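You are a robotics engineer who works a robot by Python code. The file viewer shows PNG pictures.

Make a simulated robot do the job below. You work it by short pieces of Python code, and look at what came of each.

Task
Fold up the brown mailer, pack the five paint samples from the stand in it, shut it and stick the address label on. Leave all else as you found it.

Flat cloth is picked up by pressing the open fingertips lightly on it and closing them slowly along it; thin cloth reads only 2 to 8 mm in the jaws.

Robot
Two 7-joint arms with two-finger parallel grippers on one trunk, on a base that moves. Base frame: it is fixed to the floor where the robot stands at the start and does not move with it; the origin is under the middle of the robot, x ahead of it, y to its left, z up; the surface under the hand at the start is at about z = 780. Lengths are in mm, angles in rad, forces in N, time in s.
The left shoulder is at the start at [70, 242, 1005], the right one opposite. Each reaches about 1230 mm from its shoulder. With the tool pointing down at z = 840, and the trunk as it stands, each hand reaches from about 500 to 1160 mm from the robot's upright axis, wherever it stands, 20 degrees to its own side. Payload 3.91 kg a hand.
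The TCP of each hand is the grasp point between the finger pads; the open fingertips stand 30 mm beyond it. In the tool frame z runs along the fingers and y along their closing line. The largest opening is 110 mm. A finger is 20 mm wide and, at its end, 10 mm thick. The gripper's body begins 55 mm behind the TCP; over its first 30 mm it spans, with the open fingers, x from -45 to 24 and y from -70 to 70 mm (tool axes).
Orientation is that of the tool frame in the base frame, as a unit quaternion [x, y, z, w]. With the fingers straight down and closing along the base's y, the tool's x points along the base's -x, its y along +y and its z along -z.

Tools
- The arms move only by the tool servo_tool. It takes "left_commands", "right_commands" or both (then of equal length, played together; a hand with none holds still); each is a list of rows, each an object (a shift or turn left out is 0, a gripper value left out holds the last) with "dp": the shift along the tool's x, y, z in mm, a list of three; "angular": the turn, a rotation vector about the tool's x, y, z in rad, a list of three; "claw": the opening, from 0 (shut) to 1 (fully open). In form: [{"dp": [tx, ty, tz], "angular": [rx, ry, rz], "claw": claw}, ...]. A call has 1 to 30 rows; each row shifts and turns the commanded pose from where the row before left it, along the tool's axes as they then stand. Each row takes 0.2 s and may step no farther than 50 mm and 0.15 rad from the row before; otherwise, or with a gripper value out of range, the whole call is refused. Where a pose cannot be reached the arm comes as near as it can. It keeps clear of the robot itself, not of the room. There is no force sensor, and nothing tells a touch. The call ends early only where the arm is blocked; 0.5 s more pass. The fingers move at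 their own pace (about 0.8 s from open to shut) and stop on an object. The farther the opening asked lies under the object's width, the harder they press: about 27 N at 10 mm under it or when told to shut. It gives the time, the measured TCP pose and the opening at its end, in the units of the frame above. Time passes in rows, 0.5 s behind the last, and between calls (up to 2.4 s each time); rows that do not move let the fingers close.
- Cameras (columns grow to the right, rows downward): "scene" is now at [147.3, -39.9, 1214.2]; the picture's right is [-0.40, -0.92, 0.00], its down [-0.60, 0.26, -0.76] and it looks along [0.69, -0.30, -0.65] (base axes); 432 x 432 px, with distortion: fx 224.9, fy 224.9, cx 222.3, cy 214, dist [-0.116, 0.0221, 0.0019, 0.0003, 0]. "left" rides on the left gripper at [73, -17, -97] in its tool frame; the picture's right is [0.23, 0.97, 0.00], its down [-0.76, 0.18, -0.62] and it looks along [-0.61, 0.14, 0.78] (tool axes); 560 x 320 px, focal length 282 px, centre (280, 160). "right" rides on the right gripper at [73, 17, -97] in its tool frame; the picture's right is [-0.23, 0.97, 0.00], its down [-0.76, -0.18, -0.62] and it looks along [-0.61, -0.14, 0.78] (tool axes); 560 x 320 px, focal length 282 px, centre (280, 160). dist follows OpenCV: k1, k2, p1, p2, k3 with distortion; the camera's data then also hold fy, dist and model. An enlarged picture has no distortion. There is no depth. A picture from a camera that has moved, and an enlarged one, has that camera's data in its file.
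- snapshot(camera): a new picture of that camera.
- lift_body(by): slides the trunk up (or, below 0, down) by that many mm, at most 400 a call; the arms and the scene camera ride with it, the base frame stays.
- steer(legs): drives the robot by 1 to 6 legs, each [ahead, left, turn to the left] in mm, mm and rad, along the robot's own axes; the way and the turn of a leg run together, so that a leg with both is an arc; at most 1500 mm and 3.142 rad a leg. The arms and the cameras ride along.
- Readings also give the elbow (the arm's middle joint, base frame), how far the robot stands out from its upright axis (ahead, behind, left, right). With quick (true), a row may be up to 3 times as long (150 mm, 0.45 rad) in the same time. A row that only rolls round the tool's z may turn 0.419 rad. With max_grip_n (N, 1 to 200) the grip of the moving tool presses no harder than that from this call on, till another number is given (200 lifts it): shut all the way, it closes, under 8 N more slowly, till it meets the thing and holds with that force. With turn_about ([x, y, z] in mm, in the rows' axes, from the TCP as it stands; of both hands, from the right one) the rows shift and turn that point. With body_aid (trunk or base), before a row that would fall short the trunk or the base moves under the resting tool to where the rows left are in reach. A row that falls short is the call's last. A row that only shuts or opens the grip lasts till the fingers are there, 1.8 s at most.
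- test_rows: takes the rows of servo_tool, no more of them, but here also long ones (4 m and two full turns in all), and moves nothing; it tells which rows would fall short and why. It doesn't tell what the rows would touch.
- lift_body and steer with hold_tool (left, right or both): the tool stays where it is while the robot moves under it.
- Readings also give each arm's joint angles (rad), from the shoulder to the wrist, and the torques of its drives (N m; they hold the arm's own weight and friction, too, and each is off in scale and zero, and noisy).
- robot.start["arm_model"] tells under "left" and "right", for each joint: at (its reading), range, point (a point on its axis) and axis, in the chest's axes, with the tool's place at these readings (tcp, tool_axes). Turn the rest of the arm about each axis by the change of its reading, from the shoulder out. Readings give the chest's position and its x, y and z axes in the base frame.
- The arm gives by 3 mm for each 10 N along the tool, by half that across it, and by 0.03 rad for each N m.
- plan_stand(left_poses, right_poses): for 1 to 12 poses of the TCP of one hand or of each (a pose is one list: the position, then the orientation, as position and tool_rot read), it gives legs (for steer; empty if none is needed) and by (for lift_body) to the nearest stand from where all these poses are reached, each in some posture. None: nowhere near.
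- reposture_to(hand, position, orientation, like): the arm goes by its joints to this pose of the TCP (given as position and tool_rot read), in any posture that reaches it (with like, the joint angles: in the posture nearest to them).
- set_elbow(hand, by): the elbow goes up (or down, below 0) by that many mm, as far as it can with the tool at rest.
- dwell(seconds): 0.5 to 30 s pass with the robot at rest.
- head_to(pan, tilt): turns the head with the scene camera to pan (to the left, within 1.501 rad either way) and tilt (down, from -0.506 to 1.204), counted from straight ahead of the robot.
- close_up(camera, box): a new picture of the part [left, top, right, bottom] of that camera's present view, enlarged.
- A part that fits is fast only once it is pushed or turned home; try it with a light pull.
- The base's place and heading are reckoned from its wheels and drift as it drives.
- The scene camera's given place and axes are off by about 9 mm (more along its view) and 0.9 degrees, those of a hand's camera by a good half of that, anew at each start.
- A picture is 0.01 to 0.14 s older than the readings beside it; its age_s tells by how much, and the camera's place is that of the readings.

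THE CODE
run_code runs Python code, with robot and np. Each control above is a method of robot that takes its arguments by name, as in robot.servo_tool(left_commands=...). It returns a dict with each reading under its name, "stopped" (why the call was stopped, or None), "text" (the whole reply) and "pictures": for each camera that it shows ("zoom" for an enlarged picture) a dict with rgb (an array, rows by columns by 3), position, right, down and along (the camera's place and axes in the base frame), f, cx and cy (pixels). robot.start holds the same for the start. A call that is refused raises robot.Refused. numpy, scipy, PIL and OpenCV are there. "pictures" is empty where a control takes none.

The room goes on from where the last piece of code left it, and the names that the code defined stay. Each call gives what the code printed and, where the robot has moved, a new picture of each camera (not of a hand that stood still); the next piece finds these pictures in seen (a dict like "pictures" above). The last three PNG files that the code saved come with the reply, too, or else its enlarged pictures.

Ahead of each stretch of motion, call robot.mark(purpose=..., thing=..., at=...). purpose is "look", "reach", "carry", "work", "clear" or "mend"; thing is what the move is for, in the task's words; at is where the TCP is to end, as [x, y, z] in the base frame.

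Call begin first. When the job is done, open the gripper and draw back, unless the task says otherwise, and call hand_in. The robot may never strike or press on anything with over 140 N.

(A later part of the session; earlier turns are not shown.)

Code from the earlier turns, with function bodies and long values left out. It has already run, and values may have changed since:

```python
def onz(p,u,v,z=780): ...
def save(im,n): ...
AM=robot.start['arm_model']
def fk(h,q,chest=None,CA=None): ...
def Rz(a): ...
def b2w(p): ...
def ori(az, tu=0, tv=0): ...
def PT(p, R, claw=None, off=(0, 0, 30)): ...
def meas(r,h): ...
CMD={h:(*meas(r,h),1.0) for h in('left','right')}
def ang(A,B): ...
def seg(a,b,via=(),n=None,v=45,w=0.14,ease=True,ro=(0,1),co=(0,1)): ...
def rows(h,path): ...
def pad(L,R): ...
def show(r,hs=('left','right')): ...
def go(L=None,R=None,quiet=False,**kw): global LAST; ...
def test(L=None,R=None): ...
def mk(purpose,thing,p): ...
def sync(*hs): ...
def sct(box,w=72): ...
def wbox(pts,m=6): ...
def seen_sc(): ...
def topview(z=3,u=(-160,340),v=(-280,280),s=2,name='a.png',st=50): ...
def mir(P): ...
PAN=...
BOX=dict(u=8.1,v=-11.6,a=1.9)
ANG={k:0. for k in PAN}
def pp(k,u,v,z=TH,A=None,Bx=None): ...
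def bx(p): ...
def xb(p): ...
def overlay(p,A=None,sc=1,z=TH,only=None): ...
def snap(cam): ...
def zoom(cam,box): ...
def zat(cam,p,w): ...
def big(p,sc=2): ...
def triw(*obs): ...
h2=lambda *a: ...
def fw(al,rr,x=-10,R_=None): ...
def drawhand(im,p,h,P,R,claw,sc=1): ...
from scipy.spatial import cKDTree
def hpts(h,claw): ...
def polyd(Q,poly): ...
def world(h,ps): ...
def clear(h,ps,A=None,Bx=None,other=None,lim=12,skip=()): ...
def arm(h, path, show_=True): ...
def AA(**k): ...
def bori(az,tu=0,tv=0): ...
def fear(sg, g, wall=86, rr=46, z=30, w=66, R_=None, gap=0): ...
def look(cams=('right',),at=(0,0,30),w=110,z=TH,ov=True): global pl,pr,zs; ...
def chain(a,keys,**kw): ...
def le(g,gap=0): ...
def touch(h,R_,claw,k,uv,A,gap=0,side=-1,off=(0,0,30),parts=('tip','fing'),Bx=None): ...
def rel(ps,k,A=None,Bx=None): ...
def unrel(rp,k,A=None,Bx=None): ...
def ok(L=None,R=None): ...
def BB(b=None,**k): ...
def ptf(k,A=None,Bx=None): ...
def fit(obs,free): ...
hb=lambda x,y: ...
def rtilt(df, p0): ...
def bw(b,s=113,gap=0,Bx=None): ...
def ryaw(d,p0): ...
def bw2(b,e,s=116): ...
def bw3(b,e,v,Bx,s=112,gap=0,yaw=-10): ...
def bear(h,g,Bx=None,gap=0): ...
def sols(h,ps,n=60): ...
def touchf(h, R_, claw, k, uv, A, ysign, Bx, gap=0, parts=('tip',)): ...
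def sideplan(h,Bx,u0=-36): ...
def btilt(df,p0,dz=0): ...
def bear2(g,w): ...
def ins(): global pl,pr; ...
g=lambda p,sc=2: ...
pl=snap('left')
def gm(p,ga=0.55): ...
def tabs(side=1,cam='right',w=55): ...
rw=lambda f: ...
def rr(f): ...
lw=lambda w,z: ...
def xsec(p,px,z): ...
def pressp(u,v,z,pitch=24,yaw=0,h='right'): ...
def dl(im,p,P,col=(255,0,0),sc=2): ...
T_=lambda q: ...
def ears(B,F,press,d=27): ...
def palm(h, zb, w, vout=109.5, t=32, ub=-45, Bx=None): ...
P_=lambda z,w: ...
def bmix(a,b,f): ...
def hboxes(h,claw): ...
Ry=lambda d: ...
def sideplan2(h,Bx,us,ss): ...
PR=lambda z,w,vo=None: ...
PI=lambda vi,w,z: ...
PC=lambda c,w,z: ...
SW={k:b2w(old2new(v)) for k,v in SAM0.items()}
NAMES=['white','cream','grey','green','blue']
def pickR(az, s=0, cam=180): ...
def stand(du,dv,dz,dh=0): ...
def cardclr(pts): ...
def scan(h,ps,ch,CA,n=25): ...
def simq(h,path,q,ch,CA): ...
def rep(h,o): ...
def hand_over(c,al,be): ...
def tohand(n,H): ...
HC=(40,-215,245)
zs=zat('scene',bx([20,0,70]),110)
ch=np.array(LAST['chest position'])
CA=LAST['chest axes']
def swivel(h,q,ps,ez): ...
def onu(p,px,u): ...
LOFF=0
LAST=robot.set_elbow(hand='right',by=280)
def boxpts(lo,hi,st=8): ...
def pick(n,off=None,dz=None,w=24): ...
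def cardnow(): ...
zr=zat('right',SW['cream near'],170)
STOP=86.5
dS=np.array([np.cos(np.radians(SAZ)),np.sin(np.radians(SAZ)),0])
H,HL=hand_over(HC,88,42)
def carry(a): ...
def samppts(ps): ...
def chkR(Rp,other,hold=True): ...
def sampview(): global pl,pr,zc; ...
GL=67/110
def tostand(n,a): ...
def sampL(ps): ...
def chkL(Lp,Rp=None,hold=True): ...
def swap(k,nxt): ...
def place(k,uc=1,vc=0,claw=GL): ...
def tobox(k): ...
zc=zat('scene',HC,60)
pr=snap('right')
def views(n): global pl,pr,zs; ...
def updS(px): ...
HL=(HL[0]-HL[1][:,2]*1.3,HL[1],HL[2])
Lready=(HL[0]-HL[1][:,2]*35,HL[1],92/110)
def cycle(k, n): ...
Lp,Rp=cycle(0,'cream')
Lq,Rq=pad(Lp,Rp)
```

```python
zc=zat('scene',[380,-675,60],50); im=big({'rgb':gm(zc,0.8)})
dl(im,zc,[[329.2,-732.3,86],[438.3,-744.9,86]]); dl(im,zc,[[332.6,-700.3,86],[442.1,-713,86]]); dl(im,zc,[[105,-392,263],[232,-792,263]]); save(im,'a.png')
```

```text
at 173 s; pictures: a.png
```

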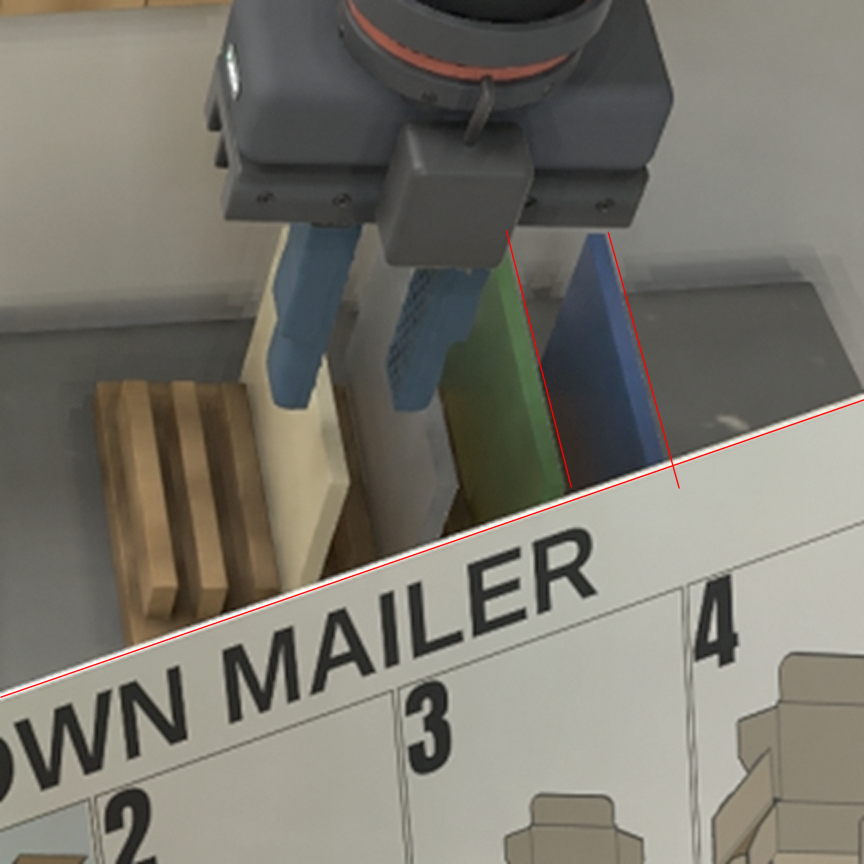

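```python
m=meas(LAST,'right')
zr=zoom('right',[220,80,340,150]); im=big({'rgb':gm(zr,0.5)})
T_=lambda q:m[0]+m[1]@np.array(q,float); w2=LAST['right_width']/2
for s_ in(-1,1): dl(im,zr,[T_([10,s_*w2,0]),T_([10,s_*w2,30]),T_([-10,s_*w2,30]),T_([-10,s_*w2,0])])
dl(im,zr,[T_([-30,0,53]),T_([40,0,53])],(0,255,0))
save(im,'a.png'); print(T_([0,0,53]), (SW['cream near']+dS*19))
```

```text
[ 355.94 -632.68   86.5 ] [ 355.87 -628.99   86.5 ]
at 173 s; pictures: a.png
```

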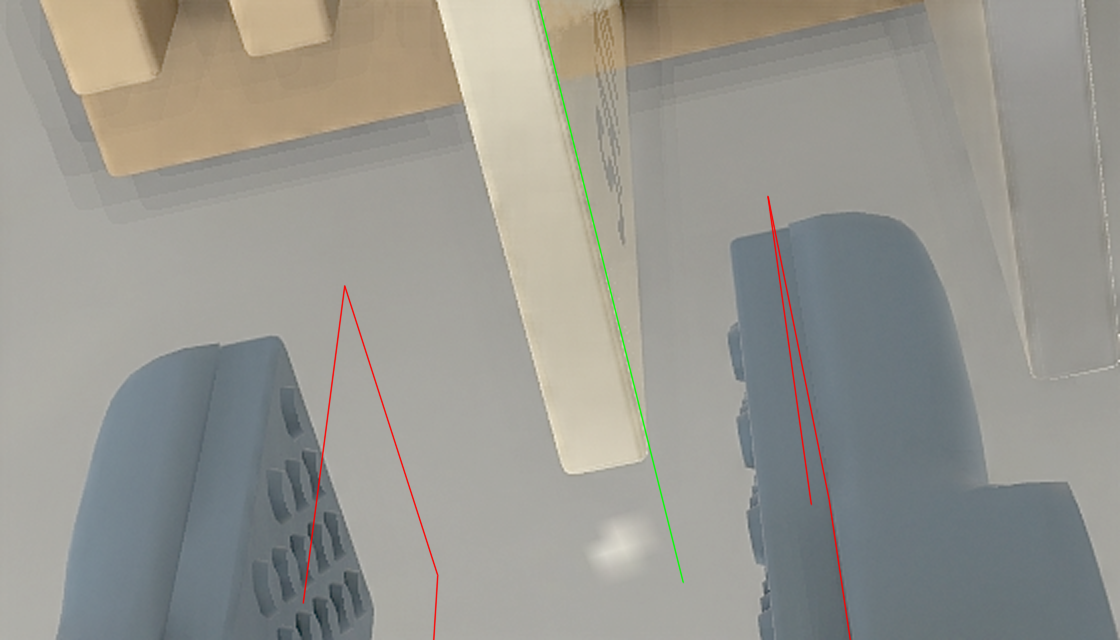

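```python
CB=np.array([0.3,-3.8,0])
for n in NAMES[1:]: SW[n+' near']=SW[n+' near']+CB; SW[n+' far']=SW[n+' far']+CB
Lp,Rp=cycle(0,'cream')
mk('carry','white paint sample',place(0))
if ok(Lp,Rp): go(L=Lp,R=Rp)
sampview(); zs=zat('scene',bx([0,0,30]),70); save(big(zs),'c.png')
```

```text
23 rows: every row is in reach
left tip [  39.9 -194.   267.7] err [-1.  -0.3 -0.9] rot err [ 0.1 -0.3 -0. ] w 90.9 q [0.532, 0.796, -0.902, 2.133, -1.827, 1.129, 0.944] elb [-242.  365.  373.]
right tip [   5.5 -226.2  255.6] err [ 1.9 -0.9  0.3] rot err [ 0.  -0.   0.2] w 5.0 q [1.197, 0.824, -1.803, 2.168, -1.93, 0.485, 1.363] elb [-105. -857.  549.]
at 179 s; pictures: scene, right, left, b.png, a.png, c.png
```

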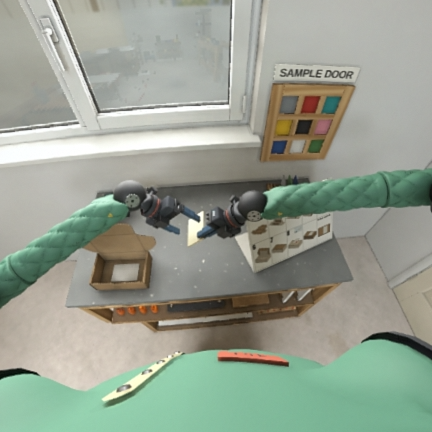

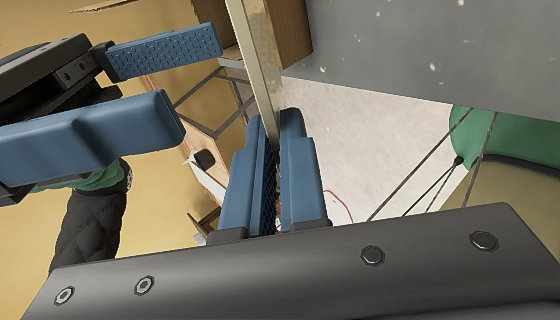

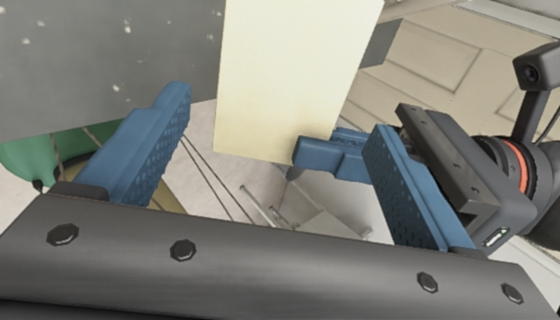

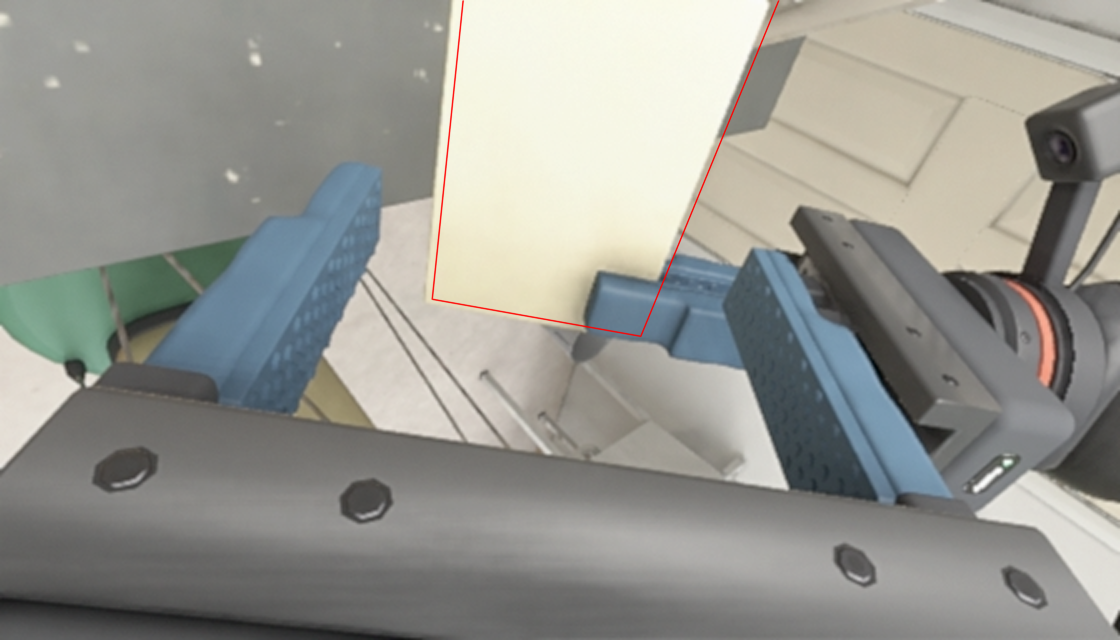

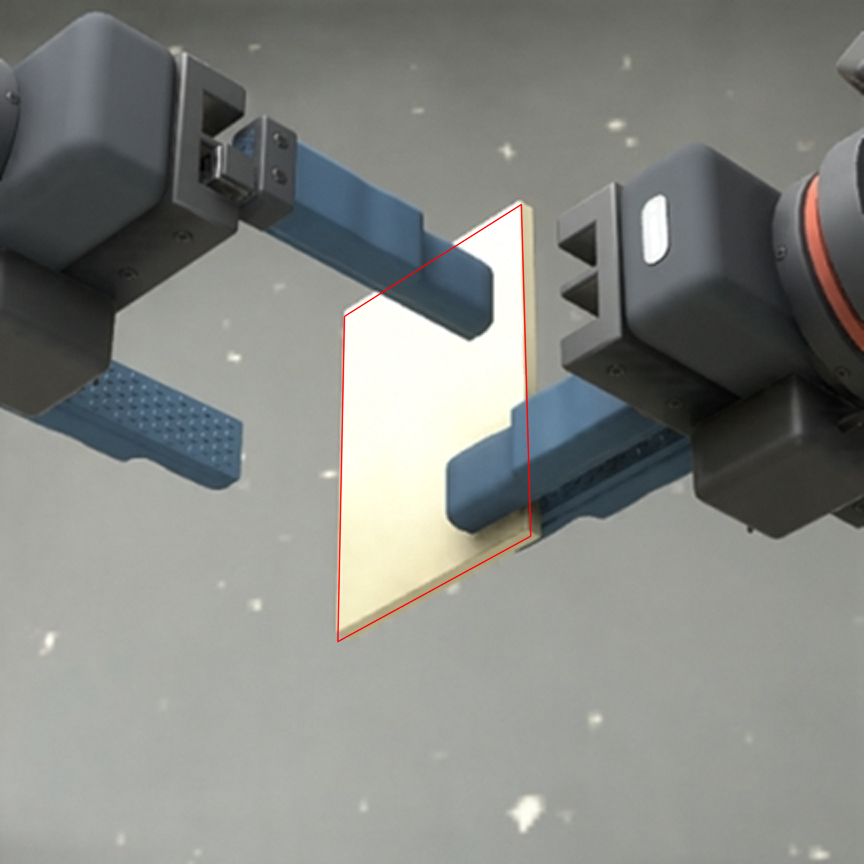

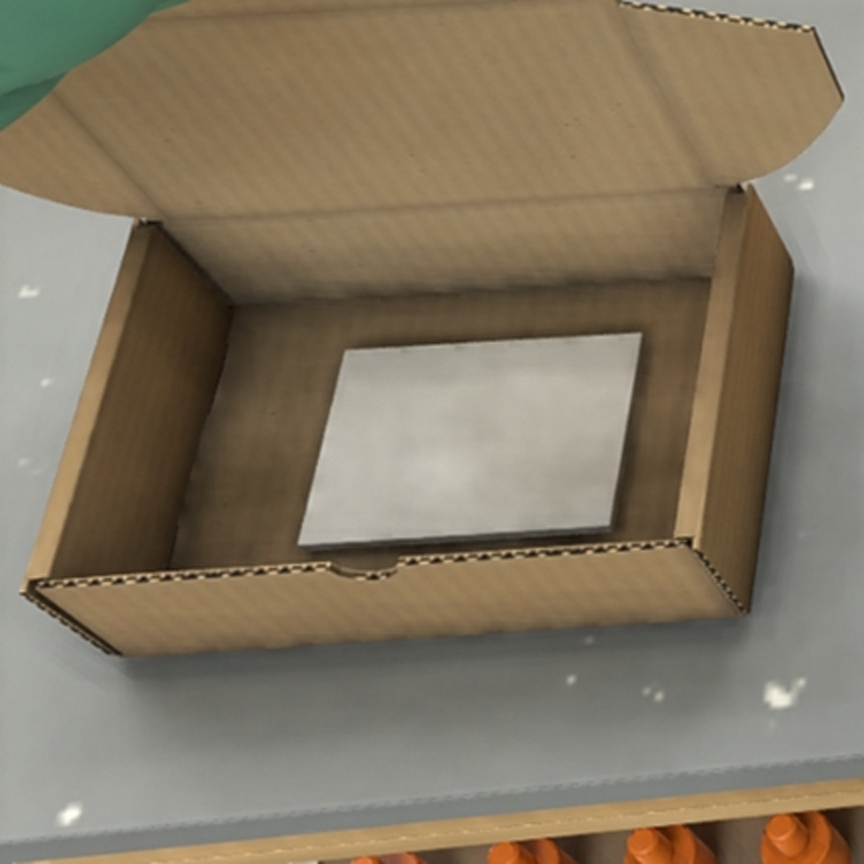

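```python
def standview():
    zc=zat('scene',[380,-675,60],50); im=big({'rgb':gm(zc,0.8)})
    for n in NAMES[2:]: dl(im,zc,[SW[n+' near']+[1.8,-1.8,0],SW[n+' far']+[1.8,-1.8,0]])
    save(im,'d.png'); return zc
zc=standview()
```

```text
at 179 s; pictures: d.png
```

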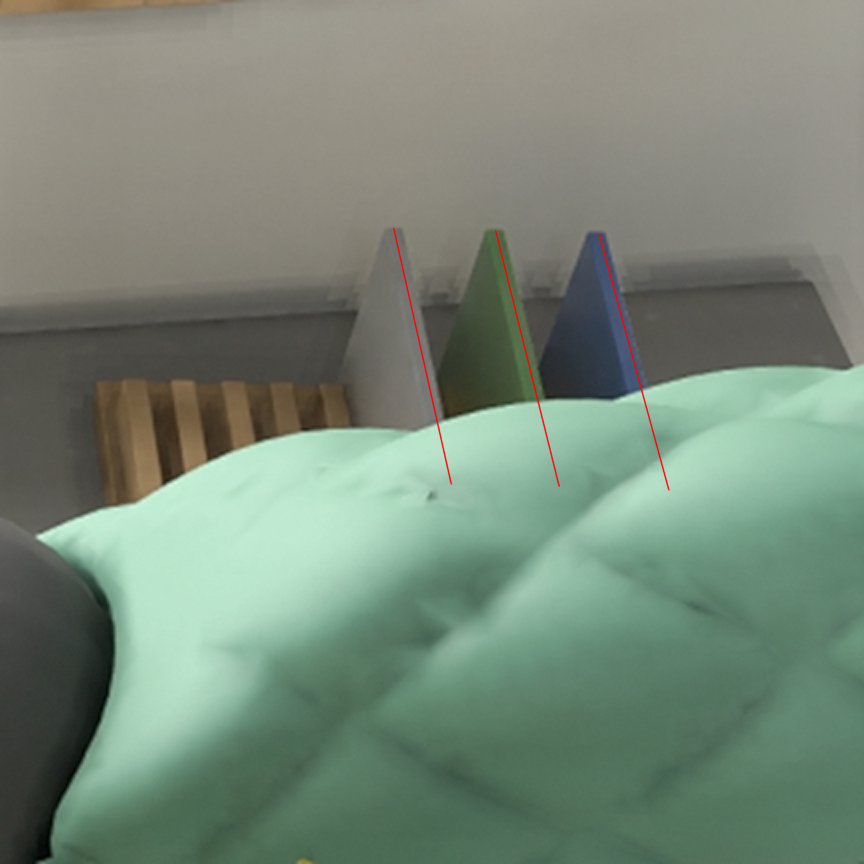

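```python
def round_(k):
    n=NAMES[k]; nxt=NAMES[k+1] if k<4 else None
    Lp,Rp=swap(k,nxt)
    if not ok(Lp,Rp): return False
    mk('reach',n+' paint sample (hand-over)',HL); r=go(L=Lp[:5],quiet=True)
    print('left width',r['left_width'])
    if r['stopped'] or not 72<r['left_width']<77: return False
    mk('carry',n+' paint sample',place(k)); r=go(L=Lp[5:],R=Rp[5:])
    print('card',cardnow())
    if r['stopped'] or not 72<r['left_width']<77 or cardnow()<65: return False
    Lp,Rp=cycle(k,nxt)
    if not ok(Lp,Rp): return False
    r=go(L=Lp,R=Rp); return not r['stopped']
print(round_(1))
sampview(); zs=zat('scene',bx([0,0,30]),70); zc=zat('scene',[380,-675,60],50); im=big({'rgb':gm(zc,0.8)})
for n in NAMES[3:]: dl(im,zc,[SW[n+' near']+[1.8,-1.8,0],SW[n+' far']+[1.8,-1.8,0]])
save(np.hstack([big(zs),im]),'c.png')
```

```text
24 rows: every row is in reach
left width 74.2
left tip [ 10.2 107.6  82.2] err [-0.2  2.3  0.2] rot err [ 0.1 -0.4 -0.2] w 74.2 q [0.588, 1.107, -1.23, 2.014, -2.21, 1.253, -0.665] elb [-302.  468.  485.]
right tip [ 354.4 -661.9  109.4] err [ 1.1  3.3 -0.1] rot err [-0.2 -0.2  0. ] w 23.8 q [1.346, 0.724, -1.943, 1.169, -1.536, 1.019, 0.579] elb [ -55. -817.  595.]
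card 93
24 rows: every row is in reach
left tip [  41.4 -195.3  269.5] err [ 0.5 -1.4  0.8] rot err [-0.3 -0.2  0.2] w 91.8 q [0.55, 0.805, -0.923, 2.131, -1.819, 1.11, 0.951] elb [-238.  369.  376.]
right tip [   3.5 -225.6  254.6] err [-0.2 -0.3 -0.6] rot err [-0.2 -0.2 -0.1] w 4.7 q [1.204, 0.822, -1.81, 2.169, -1.943, 0.482, 1.379] elb [-108. -858.  552.]
True
at 192 s; pictures: scene, b.png, a.png, c.png
```

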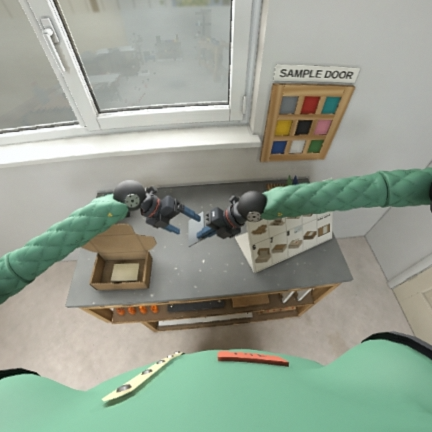

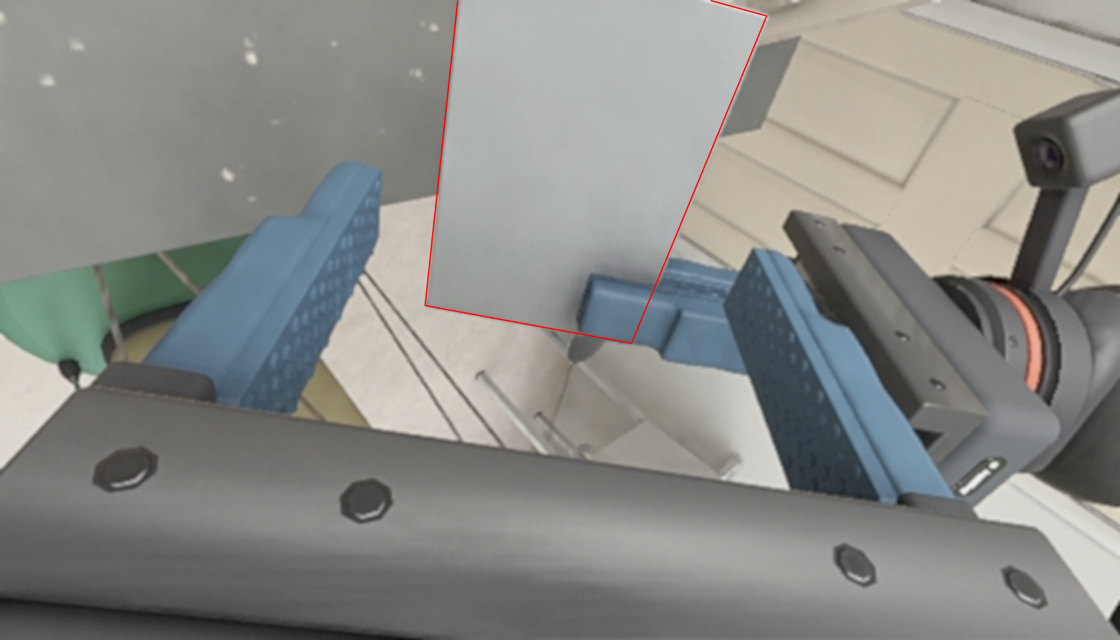

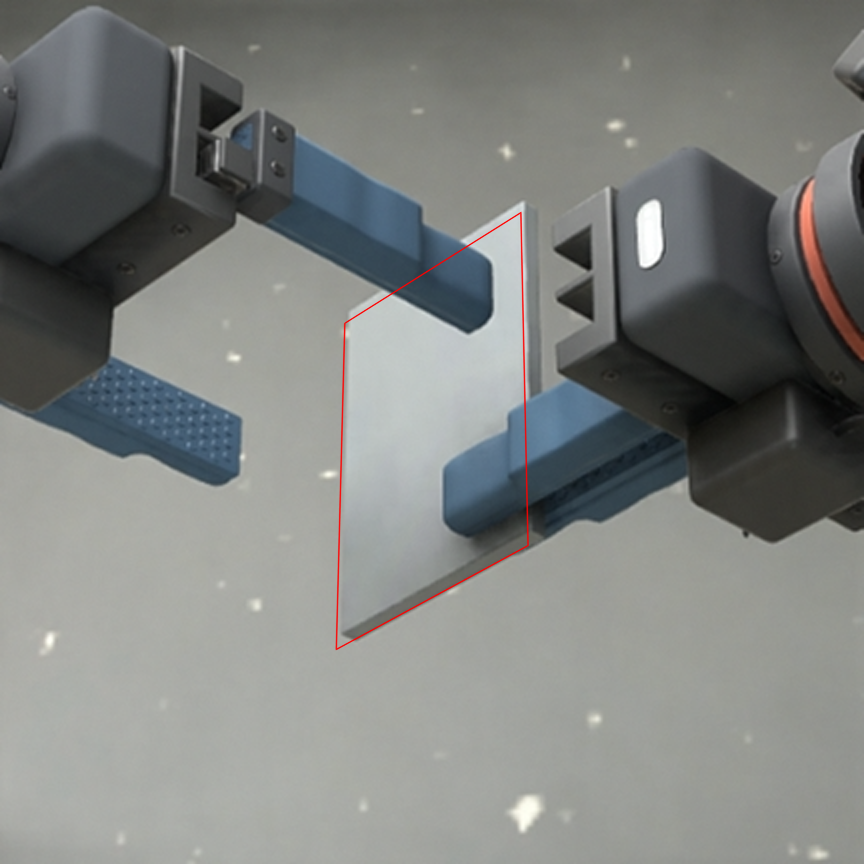

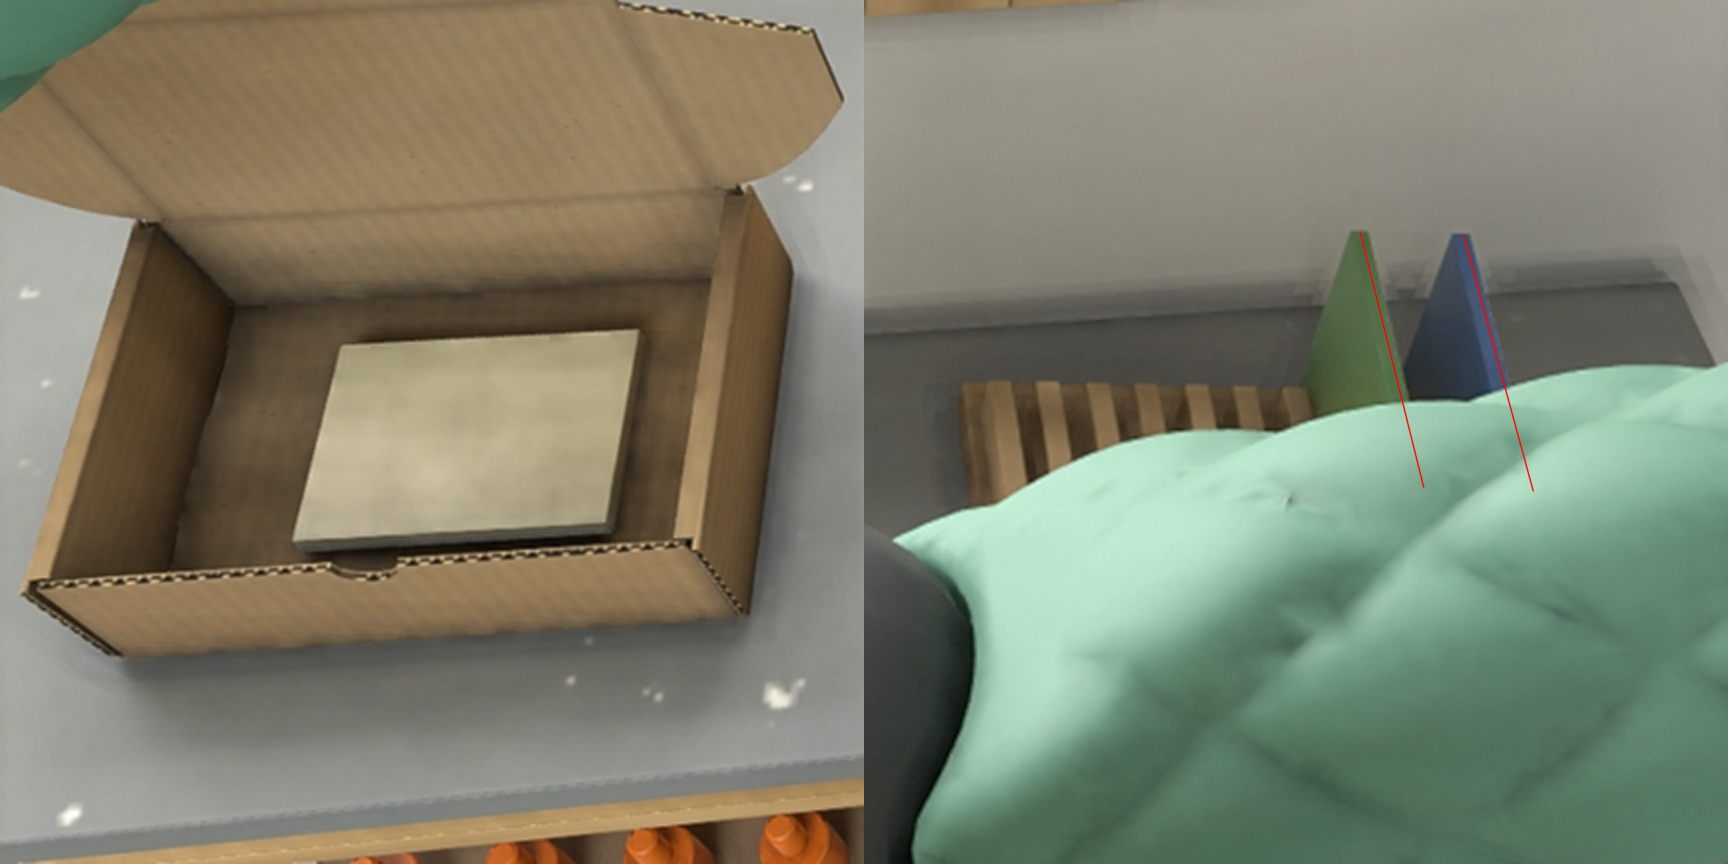

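```python
def after():
    sampview(); zs=zat('scene',bx([0,0,30]),70); zc=zat('scene',[380,-675,60],50); im=big({'rgb':gm(zc,0.8)})
    for n in NAMES[4:]: dl(im,zc,[SW[n+' near']+[1.8,-1.8,0],SW[n+' far']+[1.8,-1.8,0]])
    save(np.hstack([big(zs),im])[::2,::2],'a.png')
print(round_(2)); after()
```

```text
24 rows: every row is in reach
left width 73.8
left tip [ 10.1 105.6  82.6] err [-0.1  0.3  0.6] rot err [ 0.  -0.2  0.2] w 73.8 q [0.613, 1.103, -1.265, 2.007, -2.206, 1.243, -0.653] elb [-295.  466.  487.]
right tip [ 347.4 -697.   109.1] err [-1.6 -0.2 -0.4] rot err [-0.   0.2  0.1] w 23.7 q [1.344, 0.756, -1.95, 1.155, -1.51, 1.012, 0.525] elb [ -66. -832.  601.]
card 87
24 rows: every row is in reach
left tip [  39.3 -192.9  269.8] err [-1.5  0.8  1.2] rot err [ 0.1 -0.2 -0.1] w 91.3 q [0.578, 0.822, -0.962, 2.133, -1.81, 1.089, 0.951] elb [-234.  374.  389.]
right tip [   4.1 -225.6  256.3] err [ 0.3 -0.3  1. ] rot err [-0.1 -0.  -0.4] w 5.2 q [1.203, 0.822, -1.813, 2.171, -1.957, 0.478, 1.395] elb [-107. -858.  552.]
True
at 205 s; pictures: scene, b.png, a.png
```

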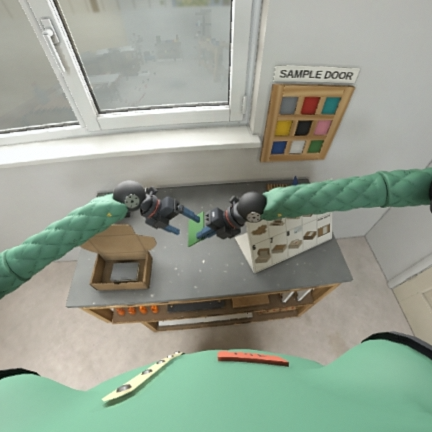

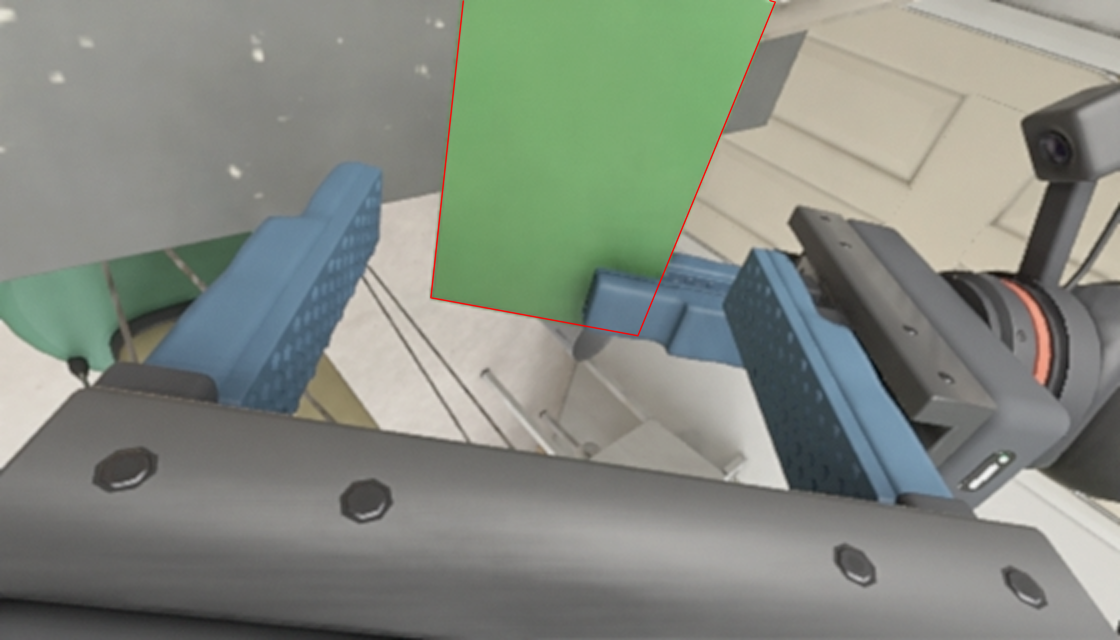

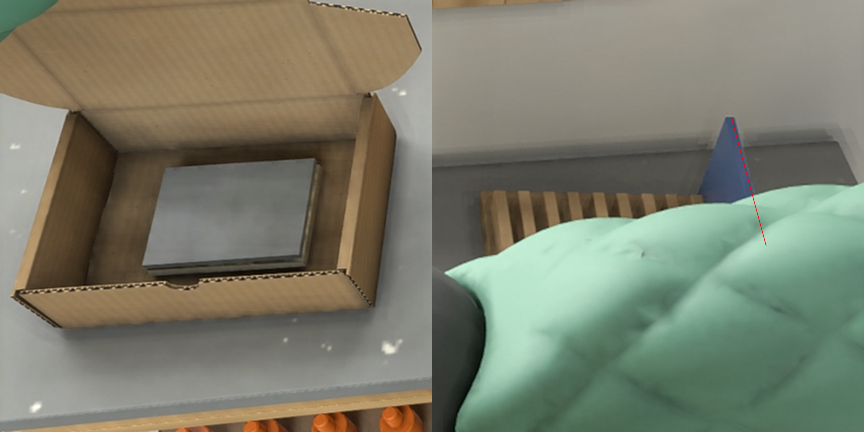

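```python
SW['blue near']=SW['blue near']+[0,0.8,0]; SW['blue far']=SW['blue far']+[0,0.8,0]
Lp,Rp=swap(3,'blue'); p0=pick('blue'); up=(p0[0]+[0,0,30],p0[1],0.)
chkR(Rp+[p0],None,False); chkR([p0,up]+carry(up),None)
```

```text
{'card': 32, 'board': 38}
right err 0.0 card 39 margins [1.47 1.12 0.6  0.33 0.96 0.89 1.66] q end [ 1.26  0.72 -1.93  1.01 -1.47  0.97  0.41] elb end [ -62. -814.  563.]
{'board': 38, 's-card': 44, 's-disp': 390, 's-board': 48, 's-sill': 102, 'card': 33}
right err 0.2 card 34 margins [1.62 1.14 0.77 0.37 0.97 0.85 1.73] q end [ 1.06  0.83 -1.65  2.15 -1.89  0.57  1.27] elb end [-129. -860.  513.]
at 205 s; pictures: none, as the robot has not moved
```

```python
print(round_(3)); after()
```

```text
24 rows: every row is in reach
left width 74.4
left tip [  8.8 105.8  82.6] err [-1.4  0.7  0.6] rot err [-0.2 -0.1  0.2] w 74.4 q [0.632, 1.11, -1.283, 2.014, -2.197, 1.237, -0.648] elb [-295.  471.  489.]
right tip [ 343.8 -728.8  109.9] err [-0.8 -0.6  0.4] rot err [-0.1  0.1 -0.1] w 23.9 q [1.349, 0.785, -1.958, 1.145, -1.492, 1.005, 0.483] elb [ -74. -842.  600.]
card 79
25 rows: every row is in reach
left tip [  40.6 -192.2  269.6] err [-0.2  1.6  0.9] rot err [-0.1 -0.1  0. ] w 91.1 q [0.592, 0.831, -0.977, 2.131, -1.799, 1.073, 0.955] elb [-231.  377.  396.]
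right tip [   3.  -225.8  254.9] err [-0.7 -0.6 -0.5] rot err [ 0.2  0.  -0.1] w 4.8 q [1.213, 0.82, -1.824, 2.171, -1.951, 0.469, 1.393] elb [-101. -856.  557.]
True
at 219 s; pictures: scene, b.png, a.png
```

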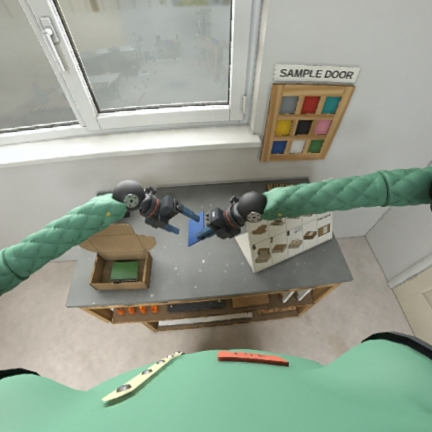

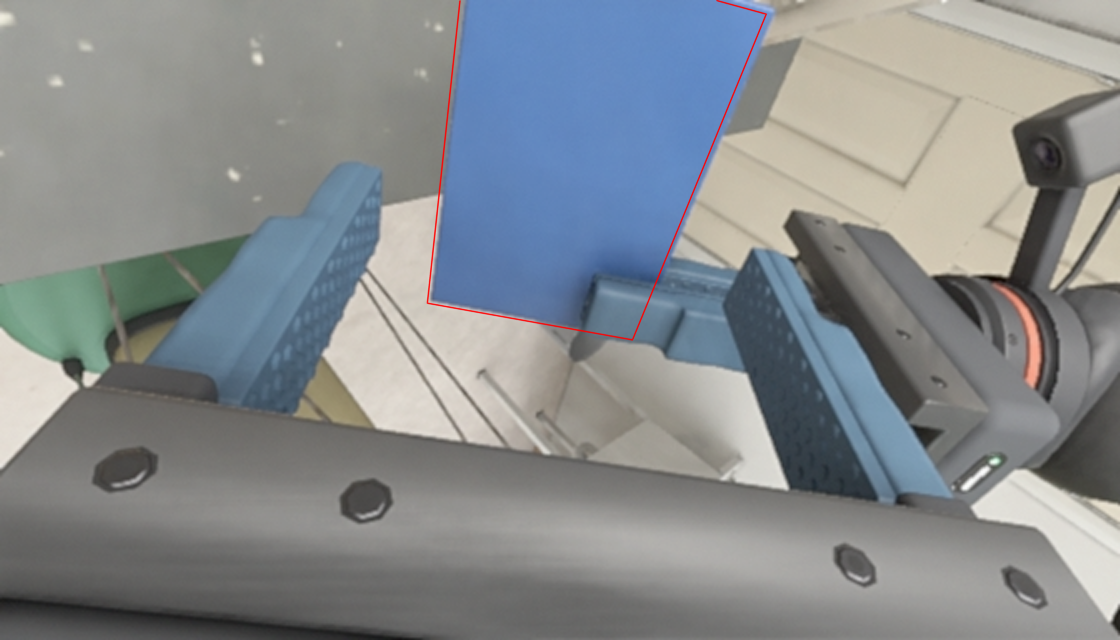

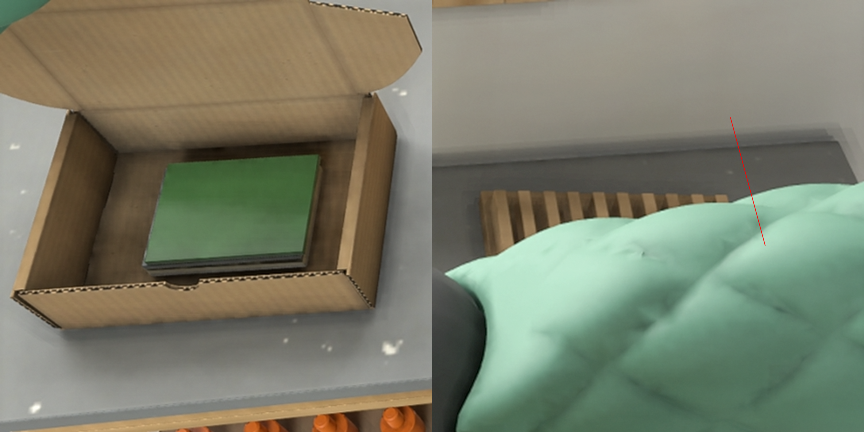

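```python
def pin(k,pu,pv,dz,dx,claw,A=None,Bx=None):
    dz=np.array([*dz,0.]); dx=np.array([*dx,0.]); Rl=np.stack([dx,np.cross(dz,dx),dz],1)
    return unrel((np.array([pu,pv,1.5])-dz*30,Rl,claw),k,A,Bx)
def tuckp(T,claw=0.,back=0,L=None,v=30): return pin('T',300+back,v,(-1,0),(0,-1),claw,AA(T=T,**({} if L is None else {'L':L})))
LEAN=18
def flapp(h,D,L,claw=0.,back=0,T=40):
    sg=1 if h=='left' else -1; c,s_=np.cos(np.radians(LEAN)),np.sin(np.radians(LEAN)); k='Dl' if sg>0 else 'Dr'
    return pin(k,133+90+back*c,sg*(97+47+back*s_),(-c,-sg*s_),(s_,-sg*c),claw,AA(L=L,T=T,Dl=D,Dr=D))
def corner0(): return PT(bx([-40,0,150]),bori(90),0.7)
def corner1(): return PT(bx([-45,0,100]),Rz(np.radians(BOX['a']))@ori(90,20,0),0.4)
stopL=PT(bx([80,20,50]),bori(0),0.7)
labpick=PT([295,183,74],ori(0,70,0),0.); labput=PT(bx([-38,-20,95]),bori(0,58,0),0.)
keysL=[tuckp(0,back=40),tuckp(0),tuckp(40),tuckp(80),tuckp(45,back=40),flapp('left',0,0,back=35),flapp('left',0,0),flapp('left',50,0),flapp('left',97,0),flapp('left',97,53),flapp('left',97,53,back=40),stopL,labpick,labput]
keysR=[flapp('right',0,0,back=35),flapp('right',0,0),flapp('right',50,0),flapp('right',97,0),flapp('right',97,53),flapp('right',97,53,back=40),corner0(),corner1()]
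ch0=np.array(LAST['chest position']); CA0=np.array(LAST['chest axes']); print(b2w(ch0))
def simstand(st,dez=0,verbose=False):
    global ch,CA
    Hb=(H[0]-H[1][:,2]*34,H[1],0.)
    for h,k0,keys in(('left',tuckp(0,back=40),keysL),('right',Hb,keysR)):
        q=np.array(LAST[h+'_joint angles']); q=simq(h,seg(CMD[h],k0,v=60,w=0.25,ease=False),q,ch0,CA0)[-1][0]
        for f in np.linspace(0.2,1,5):
            ch,CA=stand(*(np.array(st)*f)); q=simq(h,[k0],q,ch,CA)[-1][0]
        if h=='right' and dez: q=swivel(h,q,k0,b2w(fk(h,q,ch,CA)[2][3])[2]+dez)
        a=k0; o=[]
        for b in keys:
            oo=simq(h,seg(a,b,v=70,w=0.3,ease=False),q,ch,CA); q=oo[-1][0]; a=b; o+=oo
            if verbose: print('   ',q.round(2),round(oo[-1][1],1),oo[-1][2][3].round())
        rep(h,o)
for st,dez in[((0,0,0),0),((-200,345,-130),0),((-200,345,-130),-200),((-260,345,-250),-150)]:
    print(st,dez); simstand(st,dez)
```

```text
[-525.81 -241.08  701.  ]
(0, 0, 0) 0
left err 0.7 card 470 margins [0.48 0.49 1.42 0.15 0.   0.14 1.46] q end [-0.56  0.1   0.13  2.16 -2.86  0.61 -0.15] elb end [-716.   63.  225.]
right err 0.1 card 130 margins [1.33 0.   0.1  0.38 0.   0.03 0.36] q end [ 1.48 -0.4  -2.31  1.55 -2.02  1.06  0.68] elb end [  18. -248.  633.]
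(-200, 345, -130) 0
left err 47.6 card 470 margins [0.88 0.49 0.   0.43 0.   0.19 0.33] q end [ 1.71  0.09 -2.54  1.99 -2.84  1.35  2.53] elb end [-124.  373.  617.]
right err 36.6 card 138 margins [1.18 0.57 0.   0.4  0.   0.29 0.29] q end [ 1.67  0.35 -2.22  1.91 -2.12  1.01  0.27] elb end [-148. -295.  599.]
(-200, 345, -130) -200
left err 47.6 card 470 margins [0.88 0.49 0.   0.43 0.   0.19 0.33] q end [ 1.71  0.09 -2.54  1.99 -2.84  1.35  2.53] elb end [-124.  373.  617.]
right err 36.6 card 138 margins [1.18 0.57 0.   0.4  0.   0.18 0.29] q end [ 1.67  0.35 -2.22  1.91 -2.12  1.01  0.27] elb end [-148. -295.  599.]
(-260, 345, -250) -150
left err 28.3 card 470 margins [0.67 0.54 0.   0.37 0.   0.11 0.38] q end [ 1.92  0.14 -2.49  2.02 -2.71  1.2   2.44] elb end [-207.  398.  609.]
right err 16.4 card 138 margins [0.88 0.62 0.   0.36 0.   0.18 0.33] q end [ 1.97  0.26 -2.36  1.87 -1.79  0.83  0.14] elb end [-228. -251.  634.]
at 219 s; pictures: none, as the robot has not moved
```

```python
def flapscan(st,lean,Lend,ezs=(150,250,350,450,550)):
    global ch,CA,LEAN
    LEAN=lean; ch,CA=stand(*st); h='left'; lo,hi=np.array(AM[h]['range']).T
    keys=[flapp(h,97,Lend),flapp(h,97,0),flapp(h,50,0),flapp(h,0,0),flapp(h,0,0,back=35)]
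    o=[x for x in scan(h,keys[0],ch,CA,16) if x[2][5]>0 and x[2][2]<0 and x[2][4]<0]
    res=[]
    for ez,_,q in o[::max(1,len(o)//4)]:
        a=keys[0]; oo=simq(h,[a],q,ch,CA)
        for b in keys[1:]: oo+=simq(h,seg(a,b,v=80,w=0.4,ease=False),oo[-1][0],ch,CA); a=b
        Q=np.array([x[0] for x in oo]); mg=np.minimum(Q-lo,hi-Q).min(0)
        res.append((round(ez),round(oo[-1][2][3][2]),round(float(mg.min()),2),int(mg.argmin())+1))
    print(st,lean,Lend,res)
for st in[(-100,345,-130),(-200,345,-130),(-200,345,-280),(-300,345,-280),(-200,345,-400)]:
    for lean,Le in((0,45),(18,45)): flapscan(st,lean,Le)
```

```text
(-100, 345, -130) 0 45 []
(-100, 345, -130) 18 45 []
(-200, 345, -130) 0 45 [(530, 595, 0.0, 5), (531, 595, 0.0, 5), (531, 595, 0.0, 5)]
(-200, 345, -130) 18 45 []
(-200, 345, -280) 0 45 [(112, 263, 0.0, 6), (308, 389, 0.16, 5), (381, 437, 0.19, 5)]
(-200, 345, -280) 18 45 []
(-300, 345, -280) 0 45 [(80, 268, 0.0, 6), (302, 384, 0.21, 5), (328, 399, 0.23, 5), (402, 439, 0.27, 5)]
(-300, 345, -280) 18 45 []
(-200, 345, -400) 0 45 [(-69, 226, 0.0, 6), (256, 311, 0.24, 4), (285, 330, 0.24, 4), (360, 375, 0.24, 4)]
(-200, 345, -400) 18 45 [(314, 332, 0.0, 5), (314, 332, 0.0, 5), (314, 332, 0.0, 5)]
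at 219 s; pictures: none, as the robot has not moved
```

```python
LEAN=-2; LE=44
def flapp(h,D,L,claw=0.,back=0,T=0):
    sg=1 if h=='left' else -1; c,s_=np.cos(np.radians(LEAN)),np.sin(np.radians(LEAN)); k='Dl' if sg>0 else 'Dr'
    return pin(k,133+90+back*c,sg*(97+42+back*s_),(-c,-sg*s_),(s_,-sg*c),claw,AA(L=L,T=T,Dl=D,Dr=D))
def tside(T,L,claw=0.,back=0,d=36): return pin('T',262+d,70+back,(0,-1),(-1,0),claw,AA(T=T,L=L))
def cpin(L,T,t,b=32,v=-15,gap=0,h='right'):
    A=AA(L=L,T=T,Dl=88,Dr=88); R_=bori(90,t,0); ys=-float(np.sign(R_[0,1]))  # finger on the robot's side
    Ro,to=ptf('L',A)
    def f(w):
        ps=touchf(h,R_,w/110,'T',(262+b,v),A,ys,BOX,gap=gap); P,N=hpts(h,w/110); m=np.isin(N,('tip','fing'))&(P[:,1]*ys<0); Q=(ps[0]+P[m]@R_.T-to)@Ro
        mm=polyd(Q[:,:2],PAN['L'][2])<0.8; return (-Q[mm,2].max() if mm.any() else -9),ps
    ws=np.arange(20,105,1.1); g_=np.array([f(w)[0] for w in ws]); return f(ws[np.argmin(np.abs(g_-gap))])[1]
def labp(c,yaw=45,pitch=0,claw=0.):
    z=np.array([np.cos(np.radians(yaw)),-np.sin(np.radians(yaw)),0]); x=np.array([-z[1],z[0],0]); R_=Ry(pitch)@np.stack([x,np.cross(z,x),z],1)
    return PT(c,R_,claw)
keysL=[flapp('left',0,0,back=50),flapp('left',0,0),flapp('left',50,0),flapp('left',97,0),flapp('left',97,LE),flapp('left',97,LE,back=35),tside(0,LE,back=45),tside(0,LE),tside(45,48),tside(85,50),tside(85,50,back=45),labp([260,230,74]),labp([290,200,74]),labp([250,200,130]),labp(bx([-40,0,95]),45,10)]
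keysR=[flapp('right',0,0,back=50),flapp('right',0,0),flapp('right',50,0),flapp('right',97,0),flapp('right',97,LE),flapp('right',97,LE,back=35),cpin(50,85,-5,gap=20),cpin(50,85,-5),cpin(52,112,10),cpin(67,112,25),PT(bx([-55,-15,70]),bori(90),0.5),PT(bx([40,-20,72]),bori(90),0.)]
def simstand(st,dezL=0,dezR=0,verbose=False):
    global ch,CA
    for h,keys,dez in(('left',keysL,dezL),('right',keysR,dezR)):
        k0=keys[0]; q=np.array(LAST[h+'_joint angles']); o=simq(h,seg(CMD[h],k0,v=60,w=0.25,ease=False),q,ch0,CA0); q=o[-1][0]
        for f in np.linspace(0.2,1,5): ch,CA=stand(st[0]*f,st[1]*f,0); o+=simq(h,[k0],q,ch,CA); q=o[-1][0]
        for f in np.linspace(0.25,1,4): ch,CA=stand(st[0],st[1],st[2]*f); o+=simq(h,[k0],q,ch,CA); q=o[-1][0]
        if verbose: rep(h,o)
        if dez: q=swivel(h,q,k0,b2w(fk(h,q,ch,CA)[2][3])[2]+dez)
        a=k0; o=[]
        for b in keys:
            oo=simq(h,seg(a,b,v=70,w=0.3,ease=False),q,ch,CA); q=oo[-1][0]; a=b; o+=oo
            if verbose: print('   ',q.round(2),round(oo[-1][1],1),oo[-1][2][3].round())
        rep(h,o)
simstand((-260,345,-260),verbose=True)
```

```text
left err 0.0 card 383 margins [1.73 0.9  1.36 0.43 0.76 0.14 2.09] q end [ 1.23  0.52 -1.09  1.54 -1.93  1.87 -0.72] elb end [-259.  588.  297.]
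    [ 1.23  0.52 -1.09  1.54 -1.93  1.87 -0.72] 0.0 [-259.  588.  297.]
    [ 1.19  0.53 -1.11  1.53 -1.97  1.81 -0.73] 0.0 [-268.  590.  275.]
    [ 1.1   0.51 -1.    1.6  -2.01  1.9   0.17] 0.0 [-278.  580.  237.]
    [ 1.02  0.43 -0.88  1.61 -2.09  1.98  0.99] 0.0 [-280.  543.  197.]
    [ 0.78  0.62 -1.    2.06 -2.79  1.51  1.17] 0.0 [-385.  636.  130.]
    [ 0.79  0.64 -0.99  2.13 -2.77  1.57  1.18] 0.0 [-385.  642.  136.]
    [ 0.43  0.44 -0.26  1.7  -1.13  1.31  1.21] 0.0 [-484.  570.    9.]
    [ 0.44  0.4  -0.3   1.72 -1.18  1.27  1.23] 0.0 [-476.  548.    2.]
    [ 0.37  0.33 -0.22  1.72 -1.25  1.35  0.36] 0.0 [-505.  514.  -26.]
    [ 0.35  0.27 -0.17  1.67 -1.31  1.41 -0.41] 0.0 [-509.  483.  -38.]
    [ 0.35  0.31 -0.13  1.65 -1.26  1.45 -0.42] 0.0 [-512.  506.  -33.]
    [ 0.59  0.12 -0.11  1.18 -1.62  0.75  0.28] 0.0 [-392.  407.   16.]
    [ 0.66  0.08 -0.11  1.07 -1.61  0.73  0.22] 0.0 [-364.  383.   37.]
    [ 0.6   0.12 -0.14  1.29 -1.74  0.73  0.46] 0.0 [-391.  404.   17.]
    [ 0.11  0.05 -0.2   1.98 -2.28  0.83  1.02] 0.0 [-625.  365.  -92.]
left err 0.0 card 559 margins [1.27 0.45 1.46 0.39 0.07 0.03 1.77] q end [ 0.11  0.05 -0.2   1.98 -2.28  0.83  1.02] elb end [-625.  365.  -92.]
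right err 0.0 card 130 margins [1.14 0.43 0.47 0.41 1.07 0.69 1.86] q end [ 1.83  0.55 -1.98  1.56 -1.38  1.32 -0.6 ] elb end [-260. -392.  552.]
    [ 1.83  0.55 -1.98  1.56 -1.38  1.32 -0.6 ] 0.0 [-260. -392.  552.]
    [ 1.78  0.54 -2.01  1.55 -1.42  1.27 -0.59] 0.0 [-253. -388.  528.]
    [ 1.82  0.54 -2.05  1.62 -1.37  1.23  0.33] 0.0 [-256. -387.  544.]
    [ 1.85  0.49 -2.09  1.62 -1.32  1.18  1.17] 0.0 [-248. -364.  559.]
    [ 1.74  0.58 -2.15  2.06 -2.52  1.16  2.  ] 0.0 [-262. -411.  503.]
    [ 1.78  0.6  -2.14  2.13 -2.5   1.2   2.01] 0.0 [-269. -418.  519.]
    [ 1.81  0.39 -2.07  1.64 -1.27  1.19 -0.43] 0.0 [-225. -314.  550.]
    [ 1.8   0.39 -2.08  1.64 -1.28  1.18 -0.42] 0.0 [-223. -313.  544.]
    [ 1.84  0.4  -2.13  1.78 -1.58  1.05 -0.18] 0.0 [-230. -320.  562.]
    [ 1.81  0.41 -2.16  1.91 -2.01  1.04  0.14] 0.0 [-228. -325.  545.]
    [ 1.71  0.42 -2.04  1.73 -1.5   1.14 -0.28] 0.0 [-222. -329.  496.]
    [ 1.67  0.37 -2.01  1.48 -1.43  1.18 -0.48] 0.0 [-211. -302.  478.]
right err 0.1 card 273 margins [1.04 0.77 0.33 0.39 0.34 0.69 0.99] q end [ 1.67  0.37 -2.01  1.48 -1.43  1.18 -0.48] elb end [-211. -302.  478.]
at 219 s; pictures: none, as the robot has not moved
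```

```python
for st,dl_ in[((-260,345,-260),200),((-200,345,-200),220),((-200,300,-260),200)]:
    print(st); simstand(st,dl_,verbose=(st==(-260,345,-260)))
```

```text
(-260, 345, -260)
left err 0.0 card 383 margins [1.73 0.9  1.36 0.43 0.76 0.14 2.09] q end [ 1.23  0.52 -1.09  1.54 -1.93  1.87 -0.72] elb end [-259.  588.  297.]
    [ 1.71  0.58 -1.8   1.54 -1.49  1.43 -0.66] 0.0 [-253.  611.  497.]
    [ 1.66  0.57 -1.82  1.53 -1.53  1.38 -0.66] 0.0 [-249.  609.  474.]
    [ 1.67  0.58 -1.84  1.6  -1.5   1.38  0.27] 0.0 [-253.  615.  478.]
    [ 1.68  0.55 -1.84  1.61 -1.48  1.35  1.12] 0.0 [-245.  600.  482.]
    [ 1.54  0.7  -1.91  2.06 -2.57  1.21  1.76] 0.0 [-285.  666.  416.]
    [ 1.57  0.72 -1.9   2.13 -2.54  1.25  1.77] 0.0 [-291.  675.  429.]
    [ 0.87  0.89 -1.09  1.7  -0.4   0.89  0.73] 0.0 [-430.  745.  217.]
    [ 0.89  0.84 -1.12  1.72 -0.43  0.82  0.75] 0.0 [-411.  726.  208.]
    [ 0.7   0.78 -0.92  1.72 -0.61  0.88 -0.02] 0.0 [-444.  707.  146.]
    [ 0.59  0.7  -0.77  1.67 -0.75  0.97 -0.69] 0.0 [-459.  674.   98.]
    [ 0.57  0.74 -0.73  1.65 -0.71  1.02 -0.72] 0.0 [-473.  694.  107.]
    [ 0.8   0.5  -0.87  1.18 -0.59  0.33 -0.12] 0.0 [-355.  580.  118.]
    [ 0.85  0.42 -0.87  1.07 -0.59  0.35 -0.14] 0.0 [-328.  540.  123.]
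    [ 0.88  0.55 -0.99  1.29 -0.57  0.21 -0.02] 0.0 [-341.  602.  153.]
    [ 0.85  0.79 -1.34  1.98 -0.42 -0.37  0.01] 0.0 [-411.  705.  179.]
left err 0.1 card 559 margins [1.26 0.82 0.66 0.39 0.3  0.57 1.23] q end [ 0.85  0.79 -1.34  1.98 -0.42 -0.37  0.01] elb end [-411.  705.  179.]
right err 0.0 card 130 margins [1.14 0.43 0.47 0.41 1.07 0.69 1.86] q end [ 1.83  0.55 -1.98  1.56 -1.38  1.32 -0.6 ] elb end [-260. -392.  552.]
    [ 1.83  0.55 -1.98  1.56 -1.38  1.32 -0.6 ] 0.0 [-260. -392.  552.]
    [ 1.78  0.54 -2.01  1.55 -1.42  1.27 -0.59] 0.0 [-253. -388.  528.]
    [ 1.82  0.54 -2.05  1.62 -1.37  1.23  0.33] 0.0 [-256. -387.  544.]
    [ 1.85  0.49 -2.09  1.62 -1.32  1.18  1.17] 0.0 [-248. -364.  559.]
    [ 1.74  0.58 -2.15  2.06 -2.52  1.16  2.  ] 0.0 [-262. -411.  503.]
    [ 1.78  0.6  -2.14  2.13 -2.5   1.2   2.01] 0.0 [-269. -418.  519.]
    [ 1.81  0.39 -2.07  1.64 -1.27  1.19 -0.43] 0.0 [-225. -314.  550.]
    [ 1.8   0.39 -2.08  1.64 -1.28  1.18 -0.42] 0.0 [-223. -313.  544.]
    [ 1.84  0.4  -2.13  1.78 -1.58  1.05 -0.18] 0.0 [-230. -320.  562.]
    [ 1.81  0.41 -2.16  1.91 -2.01  1.04  0.14] 0.0 [-228. -325.  545.]
    [ 1.71  0.42 -2.04  1.73 -1.5   1.14 -0.28] 0.0 [-222. -329.  496.]
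    [ 1.67  0.37 -2.01  1.48 -1.43  1.18 -0.48] 0.0 [-211. -302.  478.]
right err 0.1 card 273 margins [1.04 0.77 0.33 0.39 0.34 0.69 0.99] q end [ 1.67  0.37 -2.01  1.48 -1.43  1.18 -0.48] elb end [-211. -302.  478.]
(-200, 345, -200)
left err 0.1 card 559 margins [1.29 0.86 0.63 0.31 0.15 0.65 1.15] q end [ 0.56  0.77 -1.15  2.02 -0.45 -0.33 -0.17] elb end [-429.  697.  159.]
right err 0.1 card 268 margins [1.05 0.77 0.24 0.31 0.2  0.71 0.9 ] q end [ 1.66  0.38 -2.1   1.61 -1.5   1.07 -0.35] elb end [-152. -309.  528.]
(-200, 300, -260)
left err 0.1 card 559 margins [1.27 0.98 0.7  0.24 0.23 0.55 1.26] q end [ 0.65  0.89 -1.18  2.11 -0.35 -0.34 -0.15] elb end [-426.  699.  157.]
right err 0.1 card 250 margins [1.01 0.72 0.31 0.3  0.34 0.7  0.85] q end [ 1.7   0.33 -2.04  1.61 -1.45  1.14 -0.32] elb end [-147. -330.  495.]
at 219 s; pictures: none, as the robot has not moved
```

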